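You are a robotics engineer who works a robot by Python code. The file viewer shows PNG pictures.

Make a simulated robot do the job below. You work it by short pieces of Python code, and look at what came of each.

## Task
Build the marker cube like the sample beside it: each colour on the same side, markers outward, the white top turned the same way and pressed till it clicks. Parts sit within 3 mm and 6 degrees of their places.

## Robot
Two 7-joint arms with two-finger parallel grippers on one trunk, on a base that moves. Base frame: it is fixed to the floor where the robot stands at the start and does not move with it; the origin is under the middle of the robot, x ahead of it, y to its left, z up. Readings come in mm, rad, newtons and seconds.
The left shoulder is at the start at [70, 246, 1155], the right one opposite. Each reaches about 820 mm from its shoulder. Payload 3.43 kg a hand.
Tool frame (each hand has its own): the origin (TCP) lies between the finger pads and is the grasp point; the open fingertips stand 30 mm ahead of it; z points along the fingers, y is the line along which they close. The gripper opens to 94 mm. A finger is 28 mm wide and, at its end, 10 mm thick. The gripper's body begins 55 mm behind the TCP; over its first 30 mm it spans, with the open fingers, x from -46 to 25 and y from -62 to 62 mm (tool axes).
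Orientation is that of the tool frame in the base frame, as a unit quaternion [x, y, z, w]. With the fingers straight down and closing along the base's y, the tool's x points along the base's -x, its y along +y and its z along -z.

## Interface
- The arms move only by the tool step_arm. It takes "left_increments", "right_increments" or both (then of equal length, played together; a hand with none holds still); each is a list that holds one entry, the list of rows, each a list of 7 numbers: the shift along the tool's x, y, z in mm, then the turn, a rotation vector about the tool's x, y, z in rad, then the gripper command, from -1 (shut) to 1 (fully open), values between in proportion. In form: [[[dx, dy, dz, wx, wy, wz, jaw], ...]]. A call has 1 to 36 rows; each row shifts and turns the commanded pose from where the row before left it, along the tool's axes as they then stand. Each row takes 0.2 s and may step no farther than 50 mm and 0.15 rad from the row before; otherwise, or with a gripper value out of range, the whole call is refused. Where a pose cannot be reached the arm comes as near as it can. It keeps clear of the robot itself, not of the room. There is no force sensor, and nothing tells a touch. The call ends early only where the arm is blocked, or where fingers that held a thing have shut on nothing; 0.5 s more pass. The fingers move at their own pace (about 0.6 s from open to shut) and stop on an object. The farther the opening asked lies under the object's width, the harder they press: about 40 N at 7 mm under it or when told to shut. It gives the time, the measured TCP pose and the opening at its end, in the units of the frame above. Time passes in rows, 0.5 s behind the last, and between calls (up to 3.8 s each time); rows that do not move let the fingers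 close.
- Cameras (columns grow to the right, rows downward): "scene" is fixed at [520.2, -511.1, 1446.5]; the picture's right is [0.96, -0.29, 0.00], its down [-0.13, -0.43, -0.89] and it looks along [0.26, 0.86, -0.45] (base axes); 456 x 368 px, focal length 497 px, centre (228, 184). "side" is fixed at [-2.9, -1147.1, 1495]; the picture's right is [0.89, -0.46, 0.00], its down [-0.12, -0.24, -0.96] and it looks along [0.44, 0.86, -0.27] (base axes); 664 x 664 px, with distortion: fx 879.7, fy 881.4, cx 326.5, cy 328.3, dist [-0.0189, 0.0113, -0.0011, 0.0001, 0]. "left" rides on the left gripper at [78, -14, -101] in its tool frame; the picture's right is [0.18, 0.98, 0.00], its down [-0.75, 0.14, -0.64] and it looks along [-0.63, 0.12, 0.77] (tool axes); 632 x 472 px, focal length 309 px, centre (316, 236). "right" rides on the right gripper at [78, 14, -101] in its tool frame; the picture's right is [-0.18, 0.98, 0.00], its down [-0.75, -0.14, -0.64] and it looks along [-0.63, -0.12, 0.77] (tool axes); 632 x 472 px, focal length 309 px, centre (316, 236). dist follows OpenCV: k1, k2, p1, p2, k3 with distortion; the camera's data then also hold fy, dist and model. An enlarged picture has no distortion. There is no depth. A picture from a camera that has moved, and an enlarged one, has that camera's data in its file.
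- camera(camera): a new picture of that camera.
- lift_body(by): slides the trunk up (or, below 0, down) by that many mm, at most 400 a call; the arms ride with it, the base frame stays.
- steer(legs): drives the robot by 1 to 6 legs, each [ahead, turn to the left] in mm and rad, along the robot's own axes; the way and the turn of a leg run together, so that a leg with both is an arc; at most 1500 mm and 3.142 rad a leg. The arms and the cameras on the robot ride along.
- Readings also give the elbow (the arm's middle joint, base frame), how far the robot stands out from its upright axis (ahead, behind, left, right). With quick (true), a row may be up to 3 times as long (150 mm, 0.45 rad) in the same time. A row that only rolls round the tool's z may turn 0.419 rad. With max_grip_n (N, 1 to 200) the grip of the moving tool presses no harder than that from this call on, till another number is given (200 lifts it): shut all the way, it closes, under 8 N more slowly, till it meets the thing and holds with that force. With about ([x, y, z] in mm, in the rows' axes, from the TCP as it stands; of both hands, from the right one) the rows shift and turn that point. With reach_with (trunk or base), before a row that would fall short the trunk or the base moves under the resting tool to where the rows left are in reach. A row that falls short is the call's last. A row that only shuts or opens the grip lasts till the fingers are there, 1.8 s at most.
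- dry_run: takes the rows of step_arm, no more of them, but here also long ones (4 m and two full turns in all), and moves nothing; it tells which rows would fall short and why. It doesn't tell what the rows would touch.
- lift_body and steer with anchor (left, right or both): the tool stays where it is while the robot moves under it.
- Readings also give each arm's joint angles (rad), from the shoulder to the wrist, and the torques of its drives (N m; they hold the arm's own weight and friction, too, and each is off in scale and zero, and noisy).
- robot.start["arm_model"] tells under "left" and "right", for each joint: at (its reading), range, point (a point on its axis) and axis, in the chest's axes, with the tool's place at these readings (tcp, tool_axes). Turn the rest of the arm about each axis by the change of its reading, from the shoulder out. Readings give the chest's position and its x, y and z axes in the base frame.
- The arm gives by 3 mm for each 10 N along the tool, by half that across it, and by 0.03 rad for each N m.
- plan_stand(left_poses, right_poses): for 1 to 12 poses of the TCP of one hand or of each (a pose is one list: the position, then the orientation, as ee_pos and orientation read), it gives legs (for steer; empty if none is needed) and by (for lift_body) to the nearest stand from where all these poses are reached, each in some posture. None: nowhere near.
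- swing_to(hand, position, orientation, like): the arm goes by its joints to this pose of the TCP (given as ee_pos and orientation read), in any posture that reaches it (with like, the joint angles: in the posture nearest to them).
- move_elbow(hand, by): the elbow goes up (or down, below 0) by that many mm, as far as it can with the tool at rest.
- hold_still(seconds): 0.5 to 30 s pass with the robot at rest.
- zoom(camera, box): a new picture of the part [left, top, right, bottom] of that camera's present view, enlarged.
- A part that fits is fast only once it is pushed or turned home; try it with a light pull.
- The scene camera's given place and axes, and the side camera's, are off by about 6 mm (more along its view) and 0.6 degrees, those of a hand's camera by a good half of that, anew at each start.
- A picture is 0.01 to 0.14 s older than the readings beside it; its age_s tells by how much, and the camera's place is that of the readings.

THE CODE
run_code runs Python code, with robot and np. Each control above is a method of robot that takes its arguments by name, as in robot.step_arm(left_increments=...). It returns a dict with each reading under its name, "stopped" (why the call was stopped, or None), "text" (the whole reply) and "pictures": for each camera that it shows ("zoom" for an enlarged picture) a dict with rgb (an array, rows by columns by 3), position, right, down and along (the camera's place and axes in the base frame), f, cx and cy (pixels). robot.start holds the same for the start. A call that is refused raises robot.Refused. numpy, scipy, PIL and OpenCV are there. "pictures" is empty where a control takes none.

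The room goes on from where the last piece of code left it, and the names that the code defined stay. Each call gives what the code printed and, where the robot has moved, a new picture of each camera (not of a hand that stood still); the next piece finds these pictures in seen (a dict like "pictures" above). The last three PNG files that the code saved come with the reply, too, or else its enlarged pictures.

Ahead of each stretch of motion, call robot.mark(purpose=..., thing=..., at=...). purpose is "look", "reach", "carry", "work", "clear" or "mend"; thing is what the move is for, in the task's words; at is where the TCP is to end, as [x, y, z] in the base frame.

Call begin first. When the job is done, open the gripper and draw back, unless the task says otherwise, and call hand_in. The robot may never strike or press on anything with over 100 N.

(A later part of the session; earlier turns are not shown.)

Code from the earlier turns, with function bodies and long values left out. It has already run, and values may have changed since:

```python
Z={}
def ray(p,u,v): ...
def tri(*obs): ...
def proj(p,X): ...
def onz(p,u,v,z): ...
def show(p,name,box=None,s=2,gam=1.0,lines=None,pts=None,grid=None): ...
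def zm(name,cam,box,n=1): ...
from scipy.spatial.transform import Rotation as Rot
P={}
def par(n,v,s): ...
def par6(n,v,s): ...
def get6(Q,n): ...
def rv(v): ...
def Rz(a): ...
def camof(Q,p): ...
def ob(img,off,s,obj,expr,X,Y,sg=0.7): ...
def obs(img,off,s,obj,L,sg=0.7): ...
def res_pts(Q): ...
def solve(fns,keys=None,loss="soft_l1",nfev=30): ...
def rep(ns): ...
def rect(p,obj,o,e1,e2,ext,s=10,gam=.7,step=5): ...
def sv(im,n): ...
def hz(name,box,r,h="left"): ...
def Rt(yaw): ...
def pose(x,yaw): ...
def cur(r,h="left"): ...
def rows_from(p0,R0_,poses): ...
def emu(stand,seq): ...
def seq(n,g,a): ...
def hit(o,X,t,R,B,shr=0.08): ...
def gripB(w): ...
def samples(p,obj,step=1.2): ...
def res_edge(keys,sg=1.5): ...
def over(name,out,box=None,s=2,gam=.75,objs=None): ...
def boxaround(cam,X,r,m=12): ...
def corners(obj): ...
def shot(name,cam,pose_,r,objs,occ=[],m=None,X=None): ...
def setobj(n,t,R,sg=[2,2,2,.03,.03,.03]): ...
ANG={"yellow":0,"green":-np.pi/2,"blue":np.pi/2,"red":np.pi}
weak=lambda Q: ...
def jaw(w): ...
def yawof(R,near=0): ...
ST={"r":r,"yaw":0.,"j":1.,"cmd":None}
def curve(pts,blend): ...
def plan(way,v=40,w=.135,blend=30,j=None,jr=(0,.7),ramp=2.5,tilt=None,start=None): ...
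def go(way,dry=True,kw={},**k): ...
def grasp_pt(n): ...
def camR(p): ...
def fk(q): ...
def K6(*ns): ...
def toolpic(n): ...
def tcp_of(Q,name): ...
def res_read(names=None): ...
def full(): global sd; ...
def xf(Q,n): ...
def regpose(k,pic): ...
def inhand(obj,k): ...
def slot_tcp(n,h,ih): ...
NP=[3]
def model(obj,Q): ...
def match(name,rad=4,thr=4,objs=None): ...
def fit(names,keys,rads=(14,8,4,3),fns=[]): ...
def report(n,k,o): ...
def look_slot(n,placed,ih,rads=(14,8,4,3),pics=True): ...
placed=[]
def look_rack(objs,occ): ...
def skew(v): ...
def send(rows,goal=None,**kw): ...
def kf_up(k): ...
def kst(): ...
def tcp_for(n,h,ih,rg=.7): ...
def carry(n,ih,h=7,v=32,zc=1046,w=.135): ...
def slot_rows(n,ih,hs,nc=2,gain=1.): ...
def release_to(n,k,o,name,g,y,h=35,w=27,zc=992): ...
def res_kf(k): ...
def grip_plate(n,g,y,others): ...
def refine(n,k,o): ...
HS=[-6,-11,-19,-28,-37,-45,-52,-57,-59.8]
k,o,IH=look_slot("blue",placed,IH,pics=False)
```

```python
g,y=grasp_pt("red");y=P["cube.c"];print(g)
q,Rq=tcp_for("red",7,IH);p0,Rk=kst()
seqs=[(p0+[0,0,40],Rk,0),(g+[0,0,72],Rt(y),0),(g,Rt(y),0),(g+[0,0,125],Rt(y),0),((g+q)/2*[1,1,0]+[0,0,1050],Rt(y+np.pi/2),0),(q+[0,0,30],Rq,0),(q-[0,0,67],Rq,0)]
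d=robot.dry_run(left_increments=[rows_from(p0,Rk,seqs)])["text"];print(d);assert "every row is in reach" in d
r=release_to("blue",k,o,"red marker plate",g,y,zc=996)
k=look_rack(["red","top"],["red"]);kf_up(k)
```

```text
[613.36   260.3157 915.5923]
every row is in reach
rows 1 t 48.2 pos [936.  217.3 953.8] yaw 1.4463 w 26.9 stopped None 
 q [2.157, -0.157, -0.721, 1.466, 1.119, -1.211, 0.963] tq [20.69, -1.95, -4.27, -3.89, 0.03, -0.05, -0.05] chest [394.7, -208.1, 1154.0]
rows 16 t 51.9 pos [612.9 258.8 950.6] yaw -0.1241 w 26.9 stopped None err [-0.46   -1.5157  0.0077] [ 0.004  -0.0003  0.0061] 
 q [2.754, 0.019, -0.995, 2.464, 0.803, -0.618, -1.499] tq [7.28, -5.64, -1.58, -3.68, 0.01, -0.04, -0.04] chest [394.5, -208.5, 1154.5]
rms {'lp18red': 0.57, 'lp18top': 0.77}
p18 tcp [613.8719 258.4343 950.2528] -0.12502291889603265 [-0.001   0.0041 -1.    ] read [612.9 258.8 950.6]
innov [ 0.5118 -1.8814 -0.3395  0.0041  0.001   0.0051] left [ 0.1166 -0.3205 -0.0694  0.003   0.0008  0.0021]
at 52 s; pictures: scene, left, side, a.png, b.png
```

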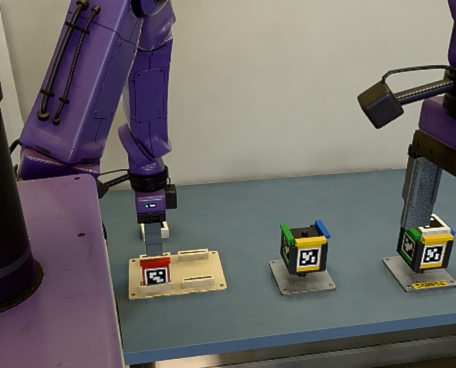

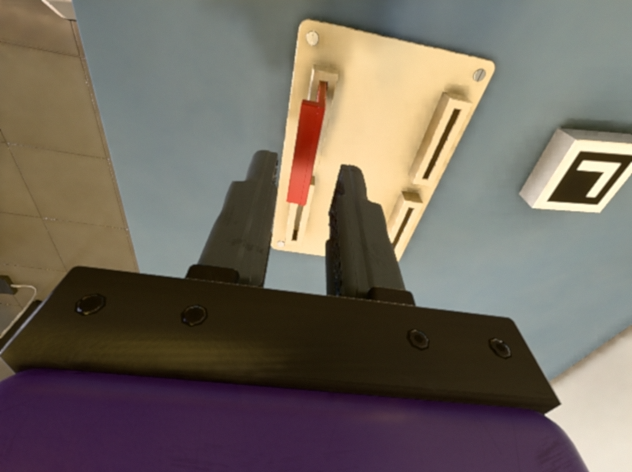

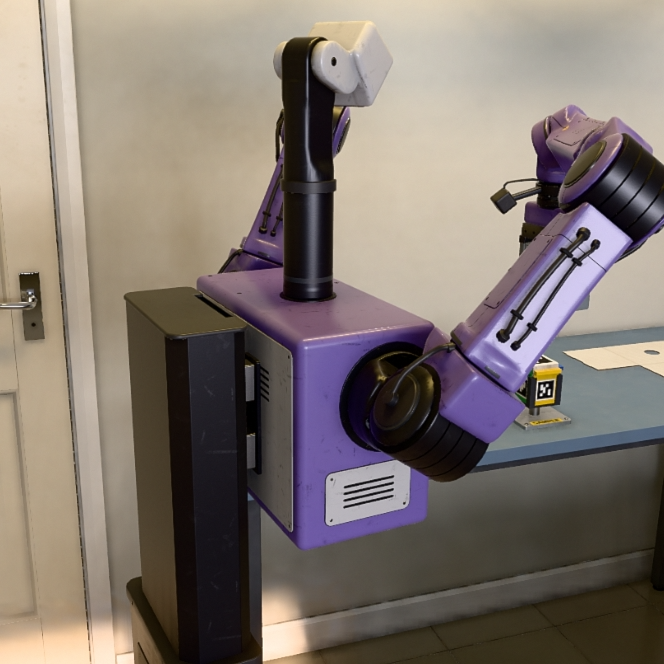

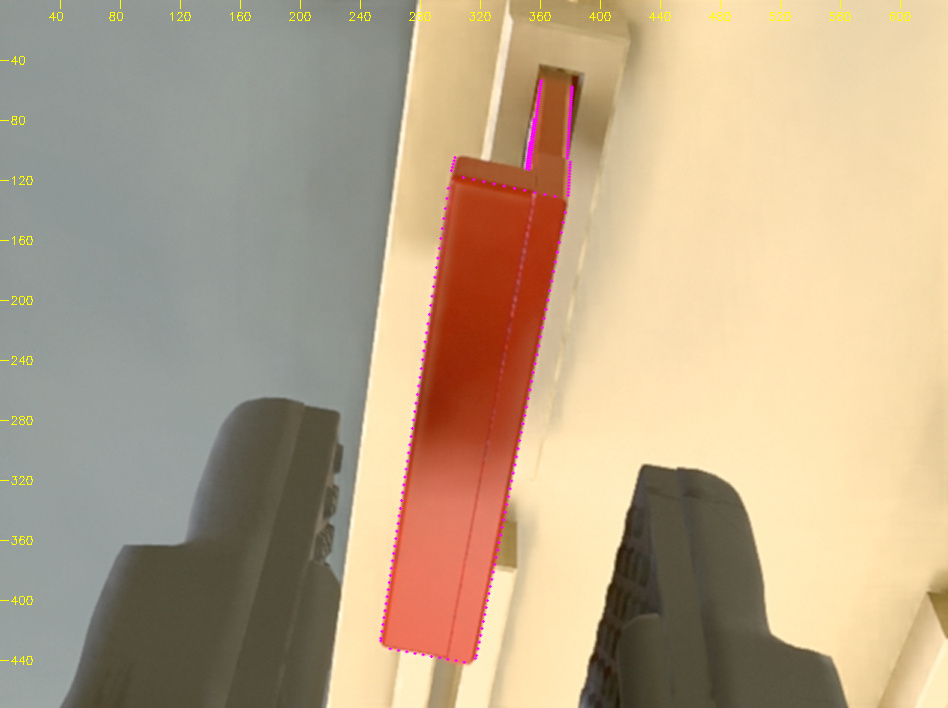

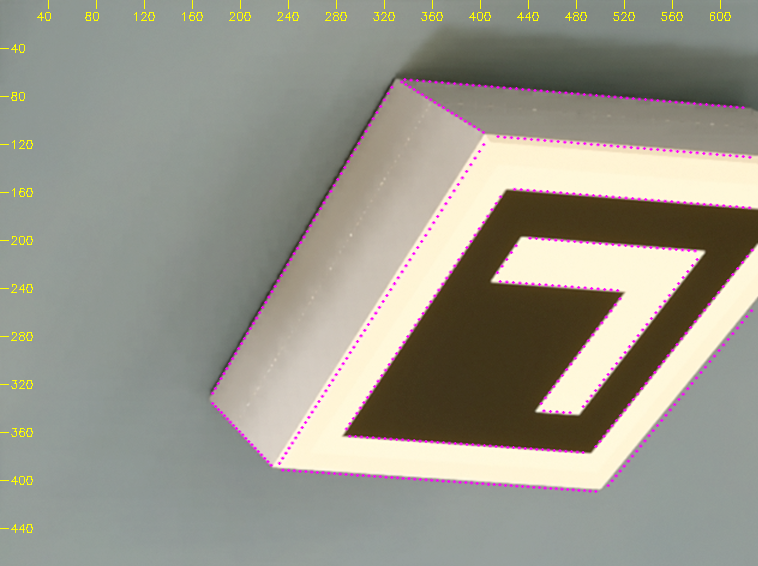

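```python
k,IH=grip_plate("red",g,y,[])
```

```text
rows 7 t 54.0 pos [613.9 261.3 915.7] yaw -0.1301 w 11.0 stopped None err [0.54   0.9843 0.1077] [ 0.002  -0.0001  0.0001] 
 q [2.719, 0.166, -0.946, 2.442, 0.796, -0.459, -1.587] tq [7.48, -6.05, -1.05, -3.11, -0.08, 0.0, -0.08] chest [394.6, -208.2, 1154.5]
rms {'sgp19': 0.34}
rms {'lgp19': 0.48, 'sgp19': 0.39}
[614.2263 260.667  915.3937]
in hand [ -0.8815   5.8999 -18.2262] [-0.0125 -0.     -0.0041]
at 54 s; pictures: scene, left, side, a.png, c.png
```

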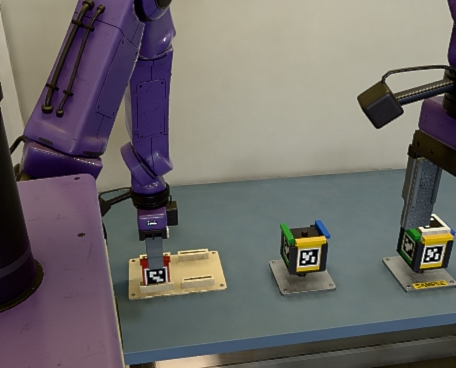

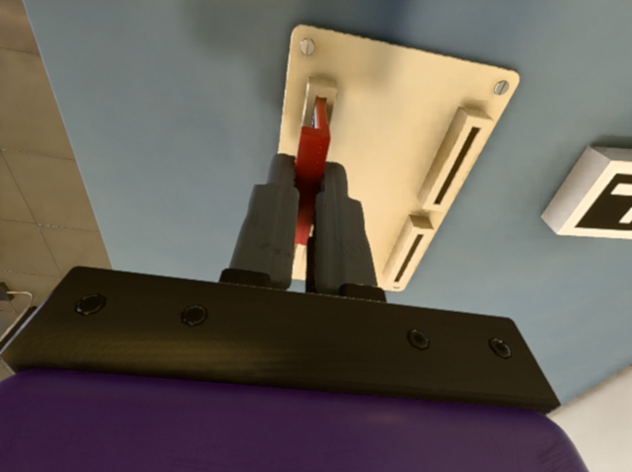

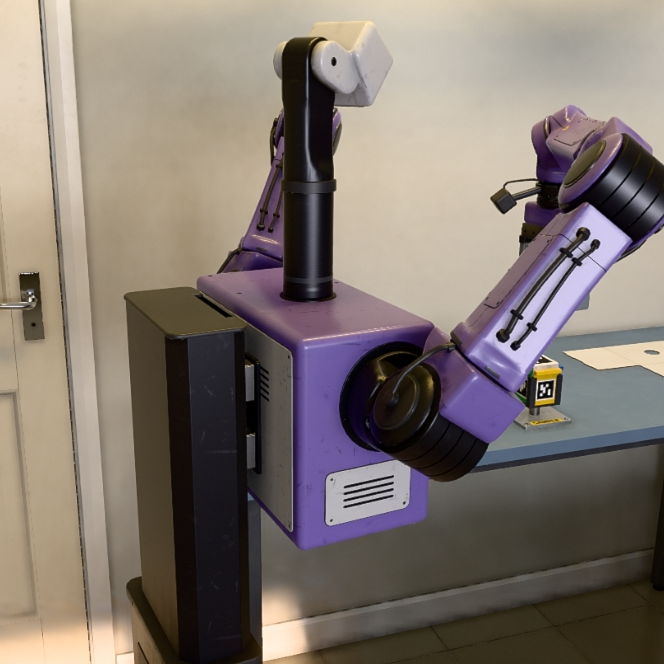

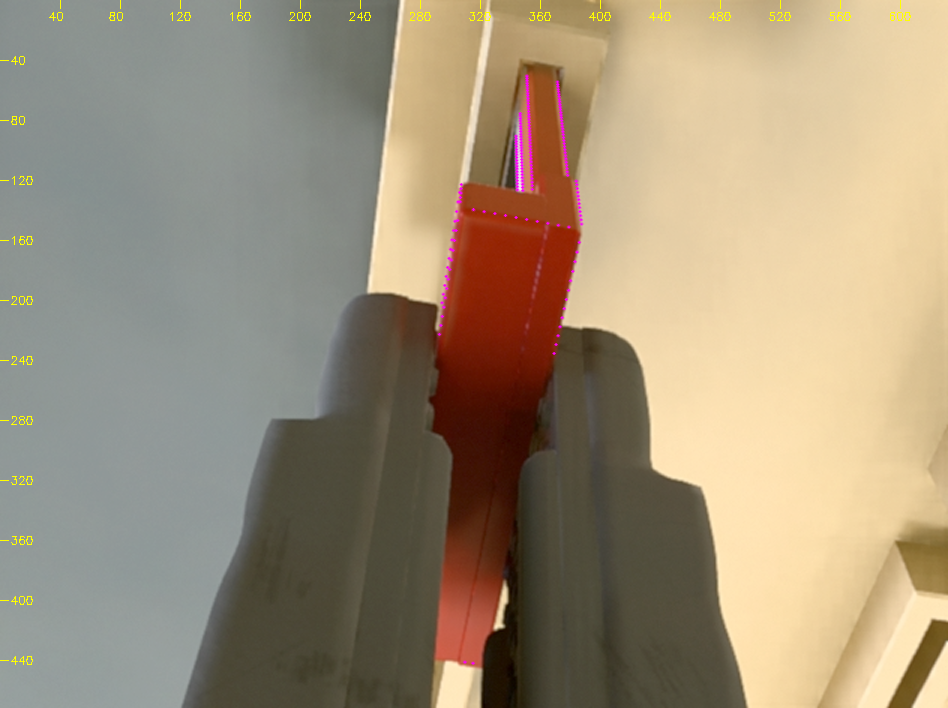

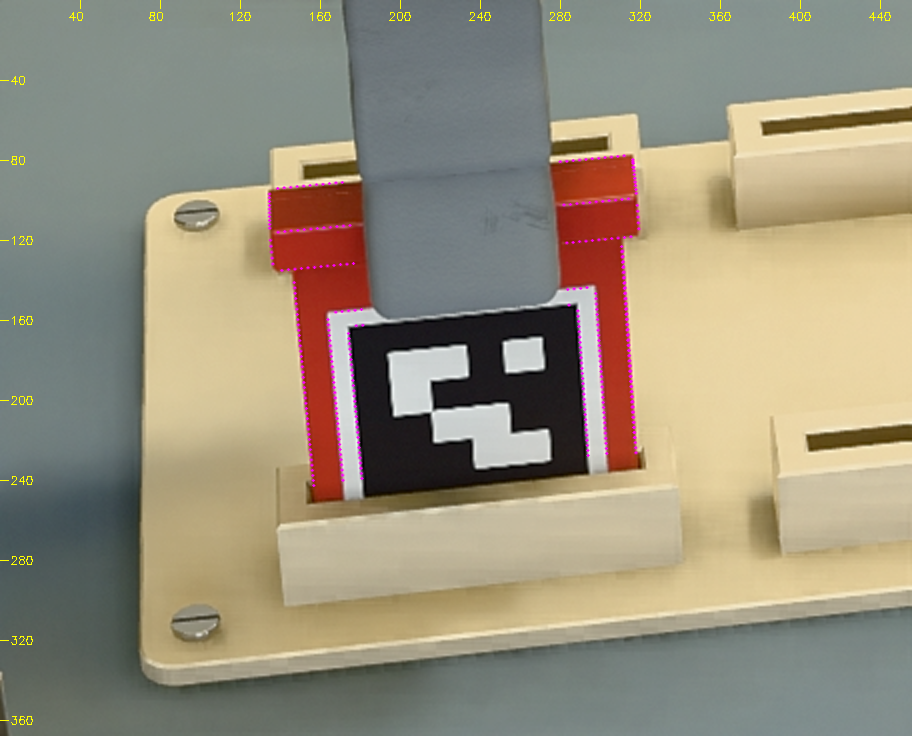

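```python
r=carry("red",IH,zc=1050,w=.14)
k,o,IH=look_slot("red",placed,IH,pics=False);IH=refine("red",k,o);kf_up(k)
over("lc"+k,"a",s=1.6,gam=.6);over("lp"+k,"b",s=1.6,gam=.6);over("sp"+k,"c",s=2.2,objs=[o,"cube"]+placed);
```

```text
rows 30 t 60.5 pos [ 905.6  256.2 1016.3] yaw 3.0155 w 10.9 stopped None err [ 0.9767 -0.5015 -0.8113] [-0.0018 -0.0084  0.0012] 
 q [2.236, -0.159, -0.881, 1.511, 1.222, -1.391, 2.454] tq [19.76, -2.44, -4.13, -4.27, 0.03, 0.11, -0.03] chest [394.6, -208.0, 1154.2]
rms {'lcp20': 0.7}
rms {'lpp20': 1.04, 'spp20': 0.95}
rms {'lcp20': 0.69, 'lpp20': 0.5, 'spp20': 0.8}
p20 tcp [ 905.47    256.3898 1016.1266] read [ 905.6  256.2 1016.3] z [ 0.0111 -0.0098 -0.9999]
in hand [ -1.0474   5.9408 -17.7275] [-0.0123 -0.0025 -0.0019]
bottom off [-1.9719  0.2123  6.5297] top off [-1.2538  0.5037 79.7234] rot [-0.004   0.0098 -0.0006]
rms {'lcp20': 0.61, 'lpp20': 0.53, 'spp20': 0.55}
yellow_c [  0.222  -29.9275  14.1612] [ 0.0031  0.0006 -0.0004]
green_c [ -0.0211 -29.7991  13.8586] [ 0.0055 -0.0034 -0.0025]
blue_c [  0.1251 -29.6969  14.0686] [ 0.004  -0.0019  0.0039]
p20 tcp [ 905.8758  256.3774 1016.1397] read [ 905.6  256.2 1016.3] z [ 0.0088 -0.0098 -0.9999]
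in hand [ -0.7775   5.9334 -17.7773] [-0.012  -0.0017 -0.0038]
bottom off [-1.9574  0.2033  6.4875] top off [-1.3487  0.4602 79.6823] rot [-0.0035  0.0083 -0.0025]
innov [ 1.2525 -0.3241 -0.9716 -0.0011 -0.01   -0.0015] left [ 0.2733 -0.0444 -0.2585 -0.0007 -0.0073 -0.0006]
at 60 s; pictures: scene, left, side, a.png, b.png, c.png
```

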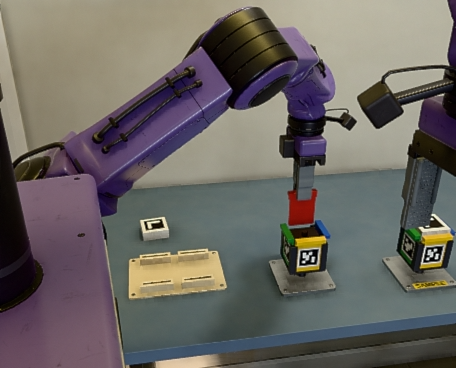

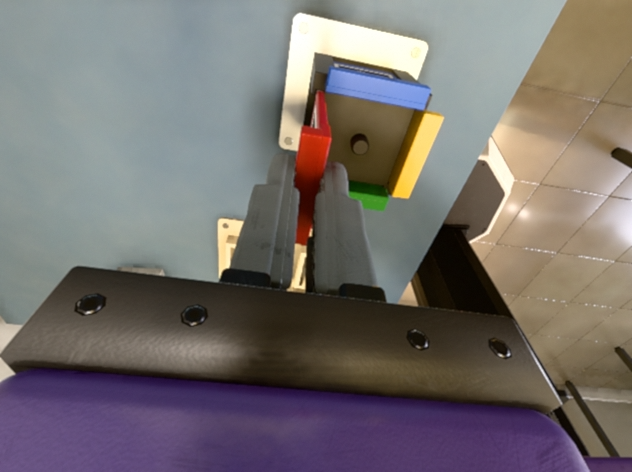

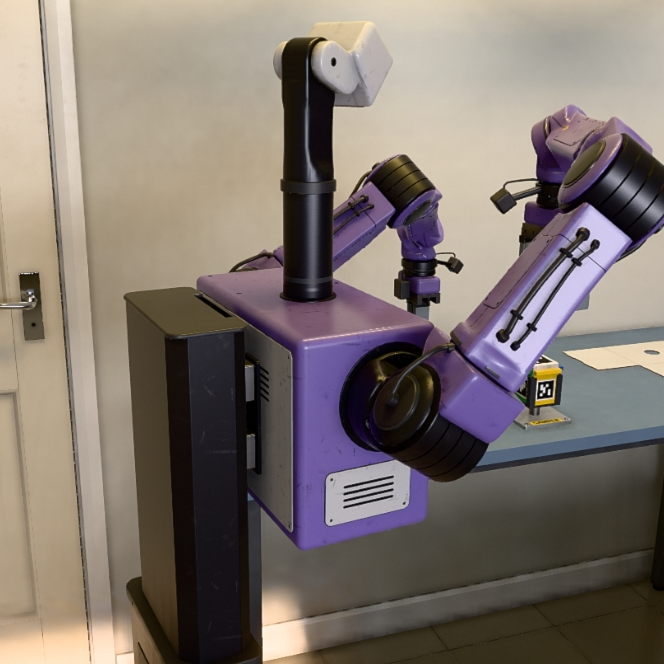

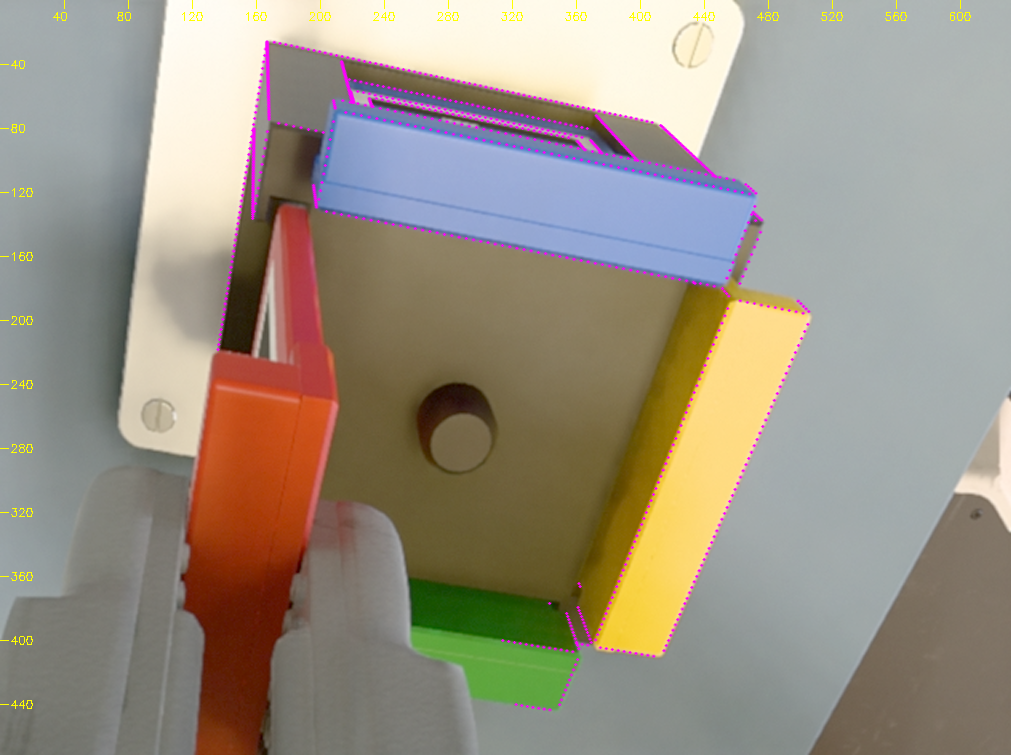

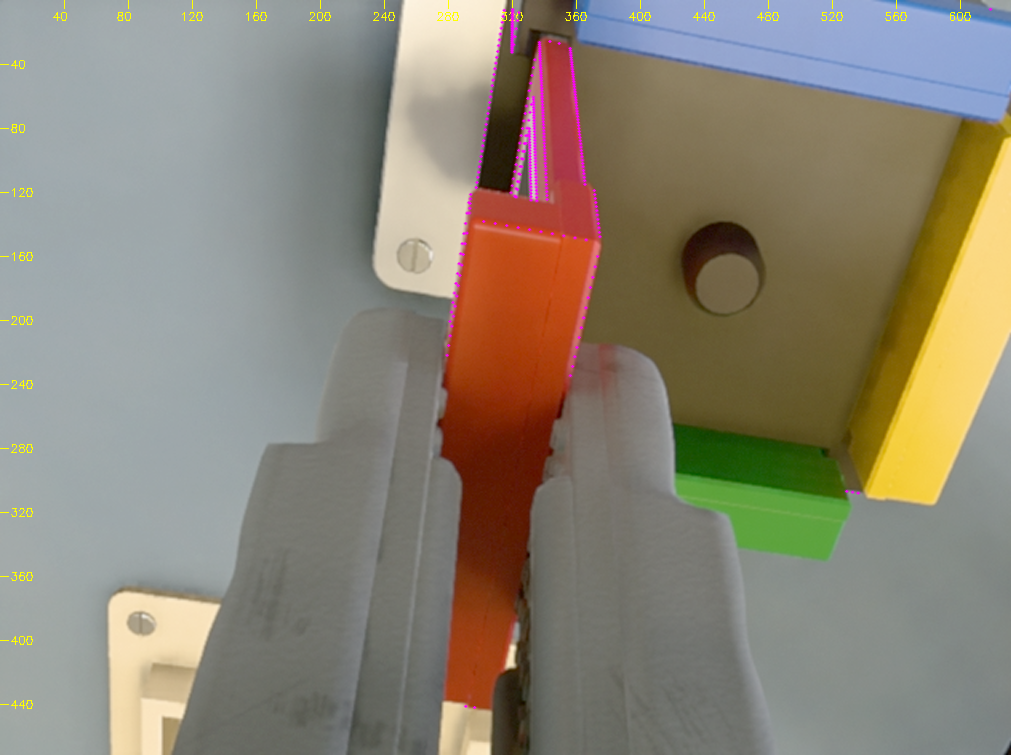

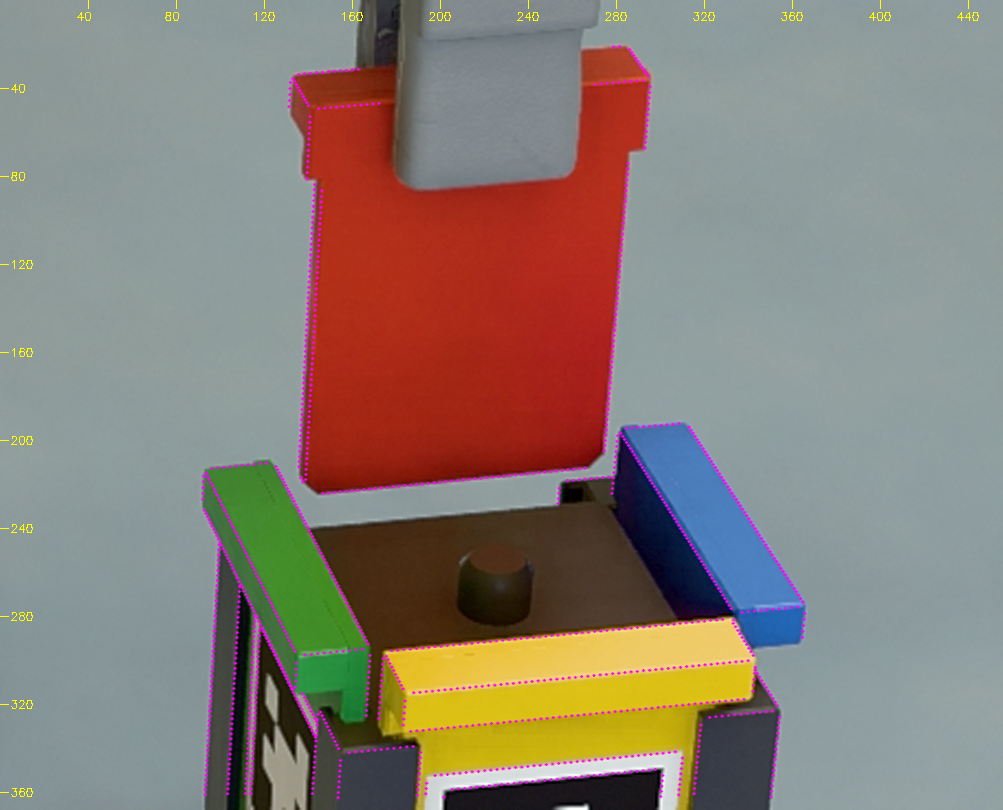

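```python
r=send(*slot_rows("red",IH,[4.5,2.5,.5,-2,-5]))
k,o,IH=look_slot("red",placed,IH,pics=False);kf_up(k);over("lp"+k,"b",s=1.6,gam=.6);over("sp"+k,"c",s=2.2,objs=[o,"cube"]);
```

```text
rows 5 t 61.9 pos [ 904.3  257.6 1005.6] yaw 3.0115 w 10.9 stopped None err [-0.4425  0.7145  0.9477] [ 0.0005  0.0028 -0.0032] 
 q [2.218, -0.154, -0.874, 1.515, 1.218, -1.37, 2.442] tq [19.55, -2.38, -4.11, -4.0, -0.04, 0.14, -0.08] chest [394.7, -208.2, 1154.2]
rms {'lcp21': 0.61}
rms {'lpp21': 1.03, 'spp21': 1.01}
rms {'lcp21': 0.61, 'lpp21': 0.51, 'spp21': 0.84}
p21 tcp [ 904.7807  257.1563 1005.3121] read [ 904.3  257.6 1005.6] z [ 0.0007 -0.0078 -1.    ]
in hand [ -0.6541   5.9714 -17.6346] [-0.0125  0.0018 -0.0028]
bottom off [-0.1405 -0.5012 -4.2116] top off [ 0.1178 -0.1472 68.9848] rot [-0.0048  0.0035 -0.0028]
innov [ 0.0381  0.2708  0.6598  0.0025 -0.0006 -0.0033] left [ 0.0205  0.158   0.3507  0.0018 -0.0003 -0.0021]
at 62 s; pictures: scene, left, side, b.png, c.png
```

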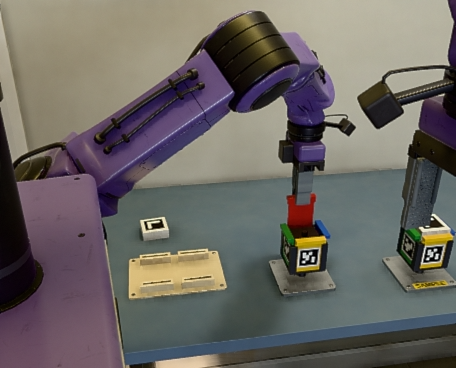

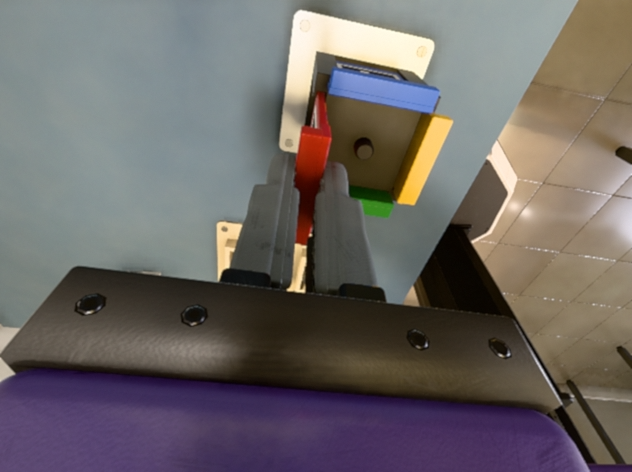

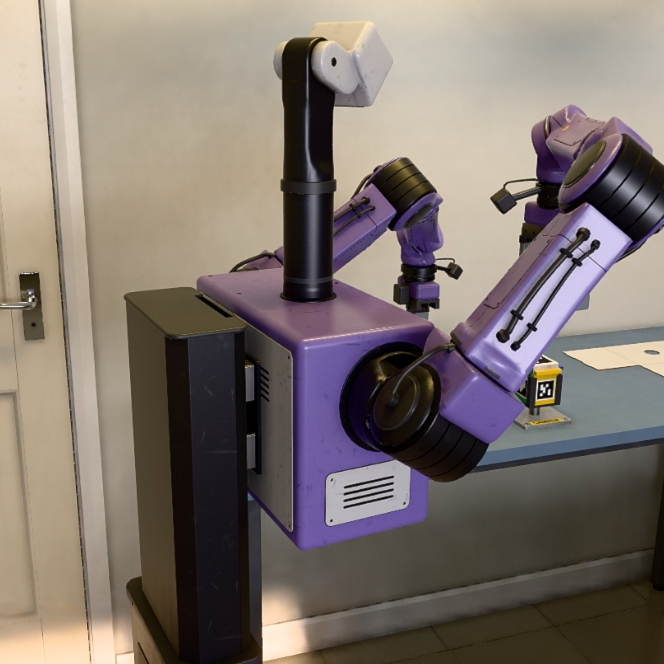

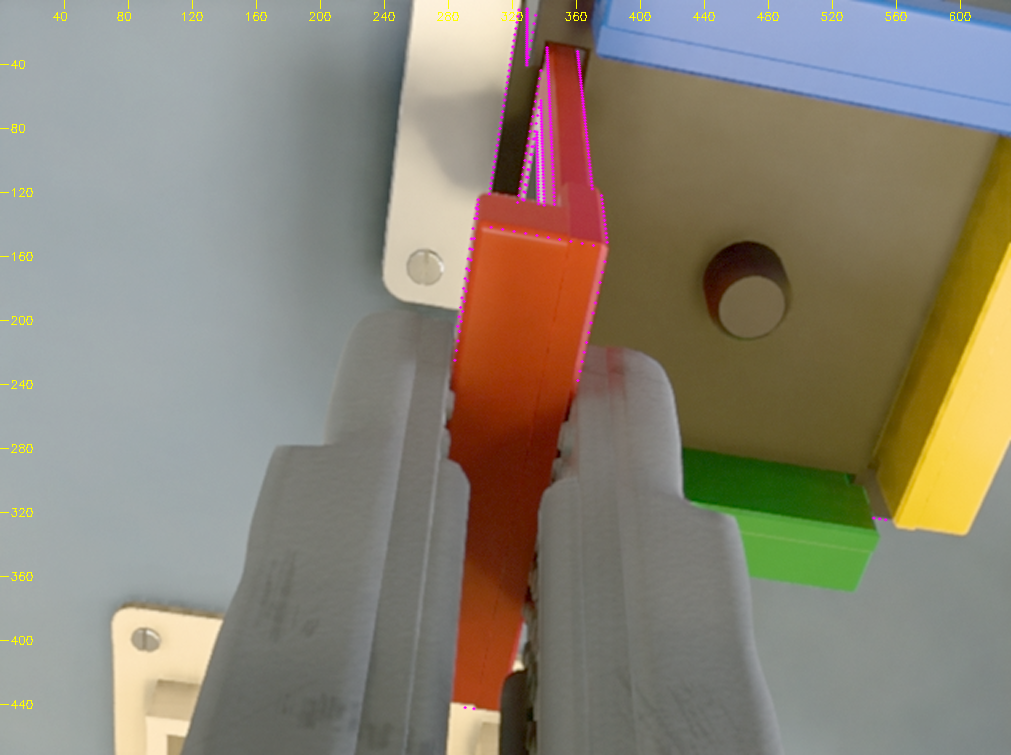

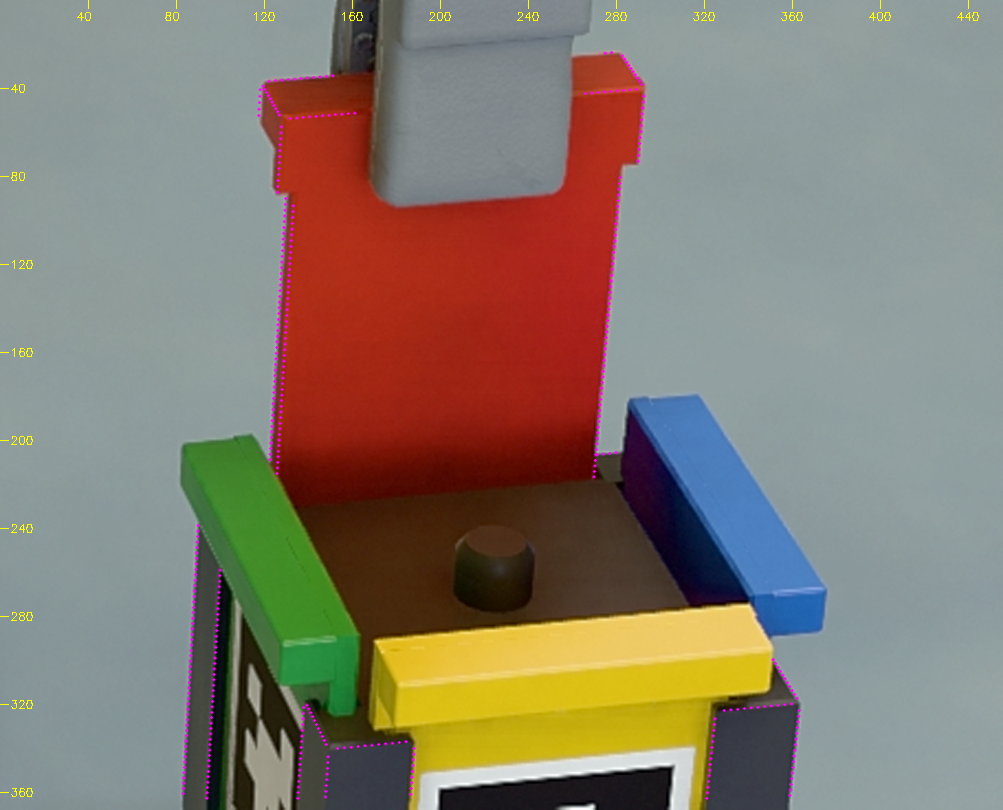

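```python
HS=[-7,-12,-20,-29,-38,-46,-52.5,-57,-59.9]
r=send(*slot_rows("red",IH,HS,3))
k,o,IH=look_slot("red",placed,IH,pics=False);over("sp"+k,"c",s=2.2,objs=[o,"cube"]);
p=shot("s_top","scene",k,r,["top"]);show(p,"a",None,2.4,.8);show(Z["lp9top"],"b",None,2,.9);
```

```text
rows 9 t 64.1 pos [903.7 257.8 951. ] yaw 3.0115 w 10.9 stopped None err [-1.1895  0.8939  1.3911] [ 0.0025 -0.0004 -0.0023] 
 q [2.117, -0.138, -0.843, 1.524, 1.258, -1.255, 2.361] tq [19.15, -2.52, -4.26, -3.56, 0.03, 0.03, -0.14] chest [393.5, -209.8, 1155.5]
rms {'lcp22': 0.63}
rms {'lpp22': 0.76, 'spp22': 0.75}
rms {'lcp22': 0.63, 'lpp22': 0.6, 'spp22': 0.58}
p22 tcp [904.6482 257.1527 950.7536] read [903.7 257.8 951. ] z [ 0.0017 -0.0076 -1.    ]
in hand [ -0.5986   6.0574 -17.9716] [-0.013   0.0031 -0.0006]
bottom off [ -0.144   -0.4606 -59.1072] top off [ 0.2782 -0.0455 14.0882] rot [-0.0057  0.0058  0.0007]
at 64 s; pictures: scene, left, side, c.png, a.png, b.png
```

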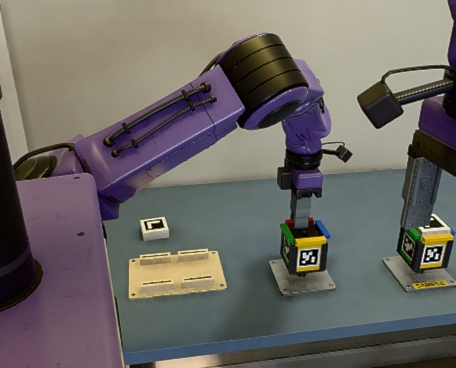

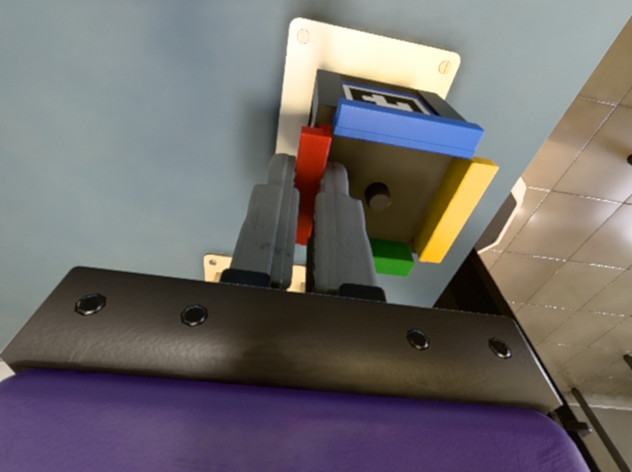

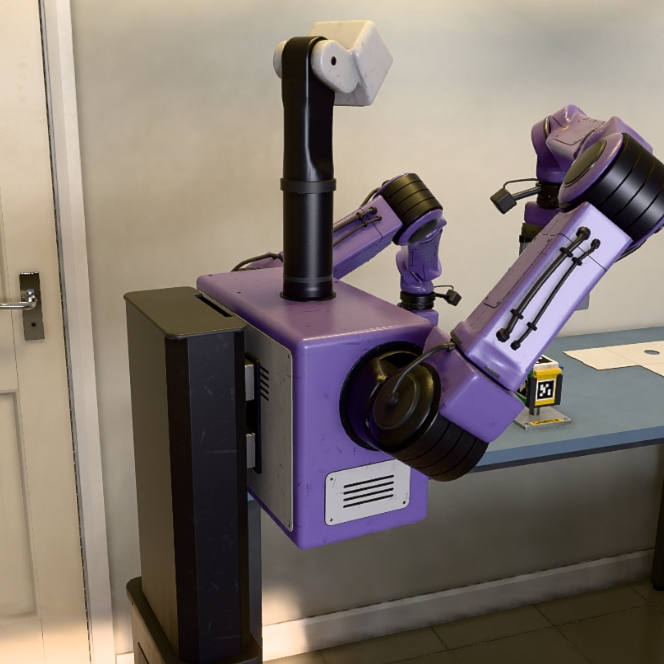

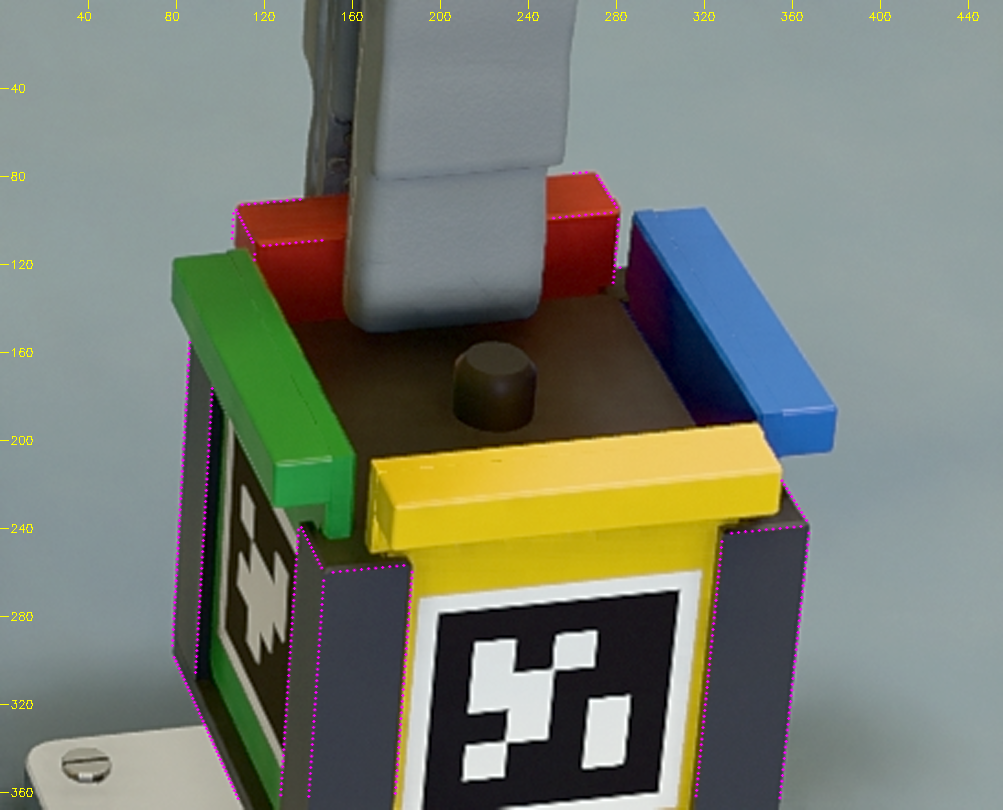

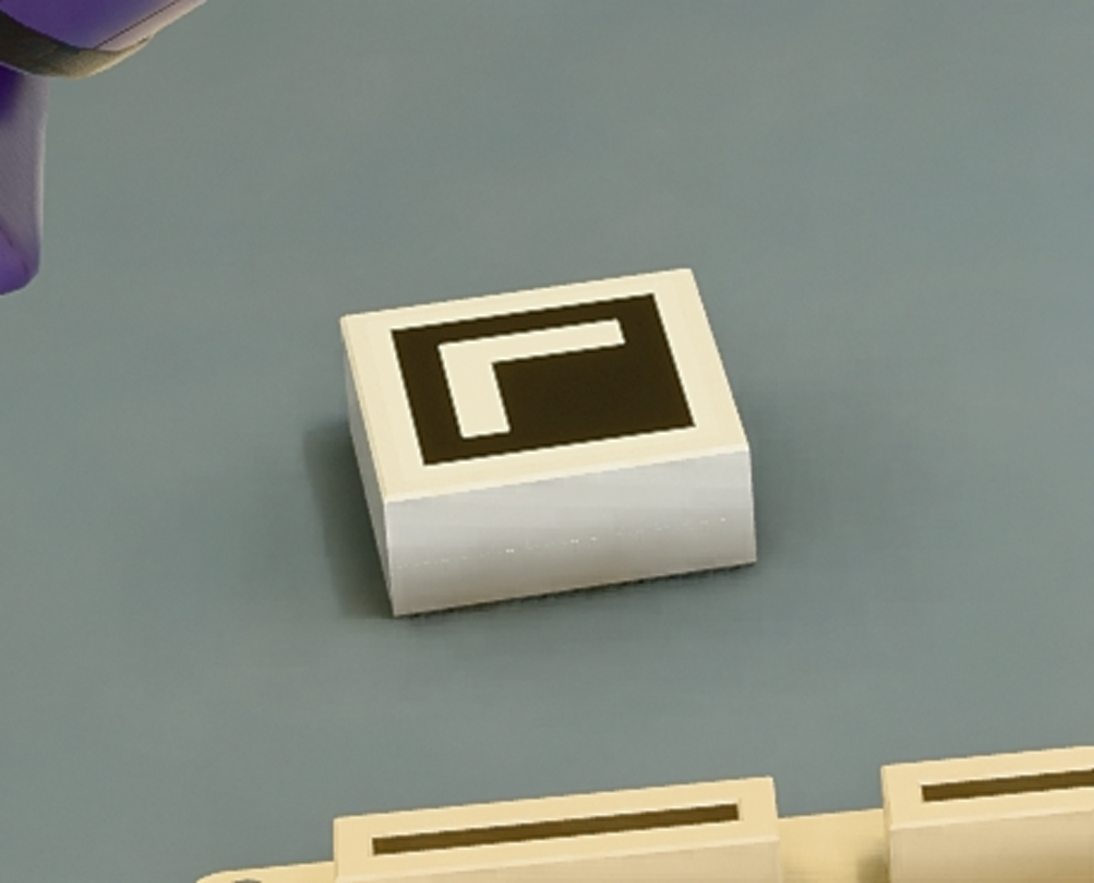

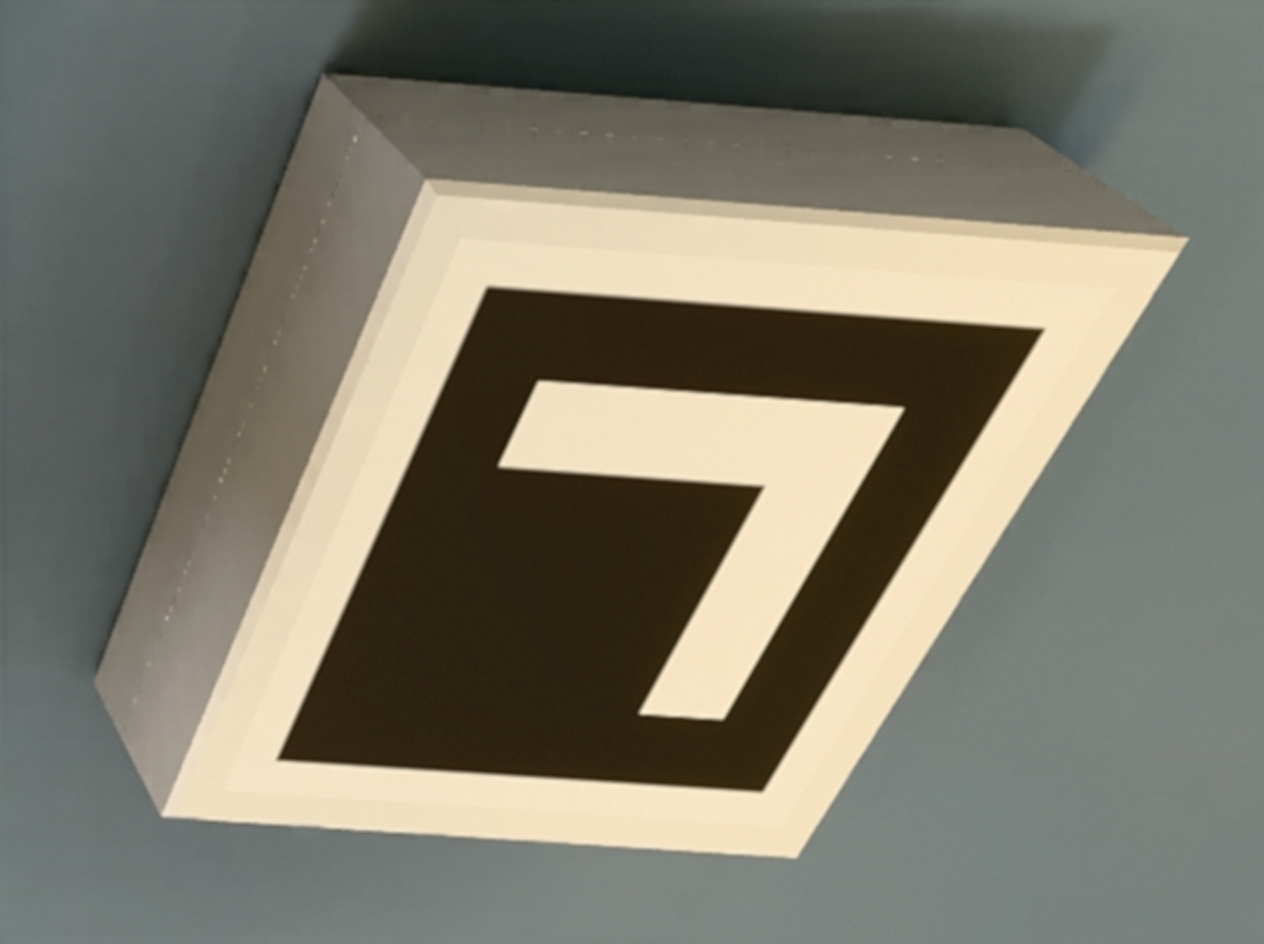

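```python
g=xf(P,"top")[0]+[0,0,P["fz"]-7];y=P["top.c"]+np.pi;print(g,y)
p0,Rk=kst();C_=xf(P,"cube")[0];yc=P["cube.c"]+np.pi
seqs=[(p0+[0,0,40],Rk,0),(g+[0,0,72],Rt(y),0),(g,Rt(y),0),(g+[0,0,135],Rt(y),0),(C_+[0,0,85],Rt(yc),0),(C_+[0,0,30],Rt(yc),0)]
d=robot.dry_run(left_increments=[rows_from(p0,Rk,seqs)])["text"];print(d);assert "every row is in reach" in d
setobj("red_c",*xf(P,o),[1,1,1,.005,.005,.005]);placed.append("red_c")
robot.mark(purpose="clear",thing="red marker plate",at=p0.tolist())
send([[0]*6+[jaw(27)]])
robot.mark(purpose="reach",thing="white top",at=g.tolist())
st=kst();y0=yawof(st[1],ST["yaw"])
r=go([[*p0[:2],1000,y0],[*(g+[0,0,75]),y],[*(g+[0,0,28]),y]],blend=[26,35],v=38,ramp=3,j=jaw(78),jr=(.2,.75),start=st)
k=look_rack(["top"],[]);kf_up(k)
```

```text
[643.4902 473.2179 864.7292] 3.117802778782953
every row is in reach
rows 1 t 64.9 pos [904.2 256.9 950.6] yaw 3.0135 w 26.7 stopped None 
 q [2.117, -0.14, -0.843, 1.527, 1.258, -1.251, 2.361] tq [21.12, -3.48, -4.46, -3.52, -0.03, 0.08, -0.05] chest [393.8, -209.6, 1155.4]
rows 15 t 68.5 pos [641.2 473.6 894.8] yaw 3.1196 w 78.0 stopped None err [-2.2902  0.3821  2.0708] [ 0.002  -0.      0.0018] 
 q [2.155, 0.501, -1.129, 1.616, 1.236, -1.056, 1.63] tq [10.91, -7.19, -4.14, -3.66, 0.12, -0.06, -0.03] chest [393.9, -209.4, 1155.0]
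Traceback (most recent call last):
  File "code22", line 38, in fit
    s,sd=solve([res_edge([k for k in ED if k[0] in names])]+fns,keys,loss="linear",nfev=10)
         ~~~~~^^^^^^^^^^^^^^^^^^^^^^^^^^^^^^^^^^^^^^^^^^^^^^^^^^^^^^^^^^^^^^^^^^^^^^^^^^^^^
  File "code7", line 77, in solve
    s=least_squares(f,[P[k] for k in keys],x_scale=sc,loss=loss,f_scale=2,max_nfev=nfev)
  File "code7", line 75, in f
    return np.concatenate([np.ravel(g(Q)) for g in fns]+[[(Q[k]-P0[k])/SIG[k] for k in keys]])
                                    ~^^^
  File "code12", line 89, in f
    return np.concatenate(r)
           ~~~~~~~~~~~~~~^^^
ValueError: need at least one array to concatenate
at 69 s; pictures: scene, left, side, 235_zoom.png
```

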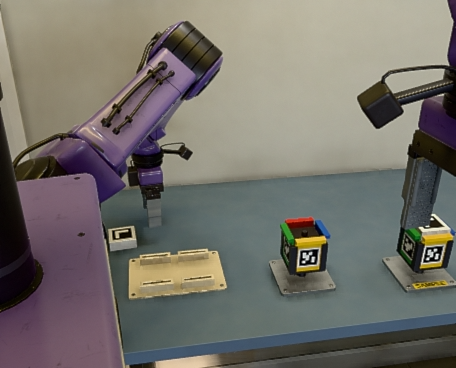

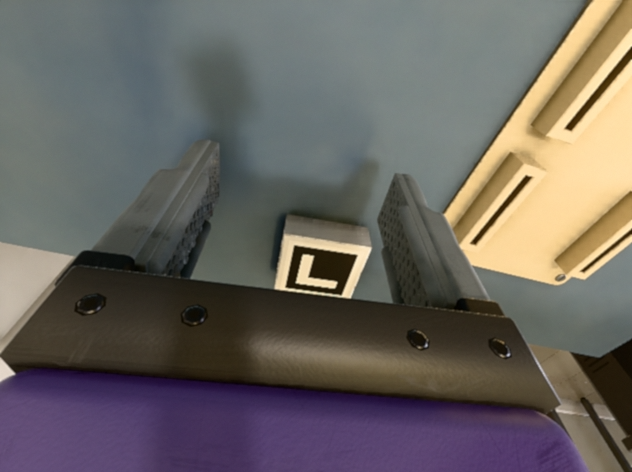

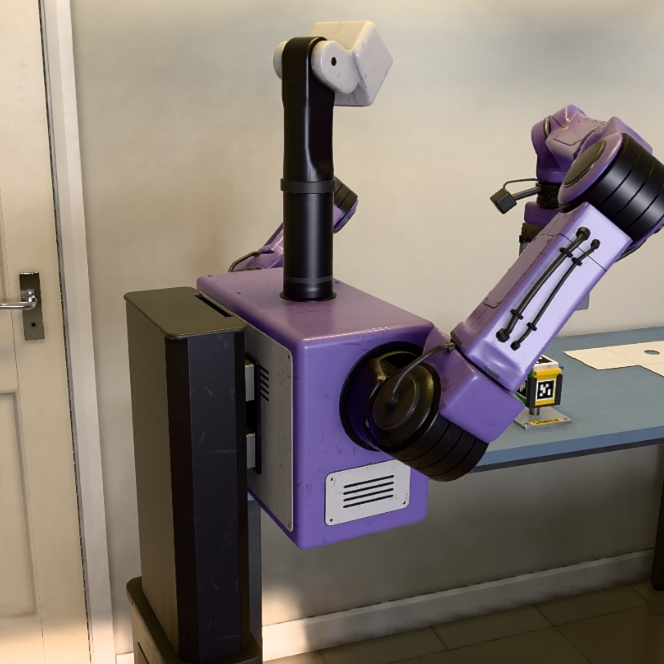

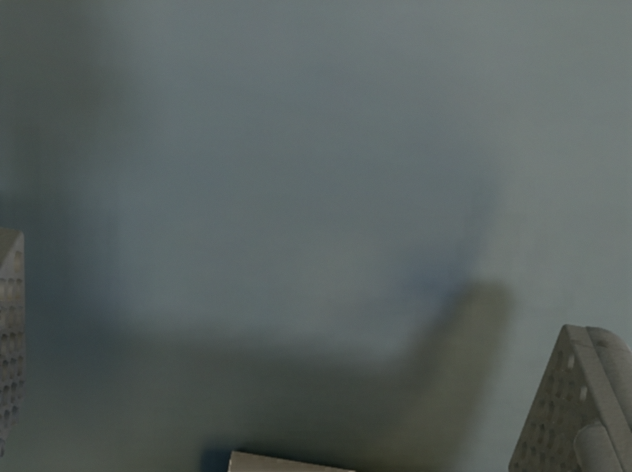

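```python
r=ST["r"];k="p%d"%NP[0]
sc=dict(seen["scene"]);sc["cam"]="scene";sc=camof(P,sc);t=onz(sc,122,233,P["top.z"]);print(t)
setobj("top_2",t,Rz(-.02),[20,20,.3,.002,.002,.3])
shot("s_t2","scene",k,r,["top_2"],m=10);shot("l_t2","left",k,r,["top_2"],m=20);regpose(k,"l_t2")
for kk in K6(k): P[kk]=0.
over("s_t2","a",s=2);over("l_t2","b",s=1.5)
shot("s_c2","scene",k,r,["cube"]+placed);fit(["s_c2"],K6("red_c"),(4,3));over("s_c2","c",s=2.2);
```

```text
[568.6299 459.0571 841.992 ]
rms {'s_c2': 0.51}
at 69 s; pictures: a.png, b.png, c.png
```

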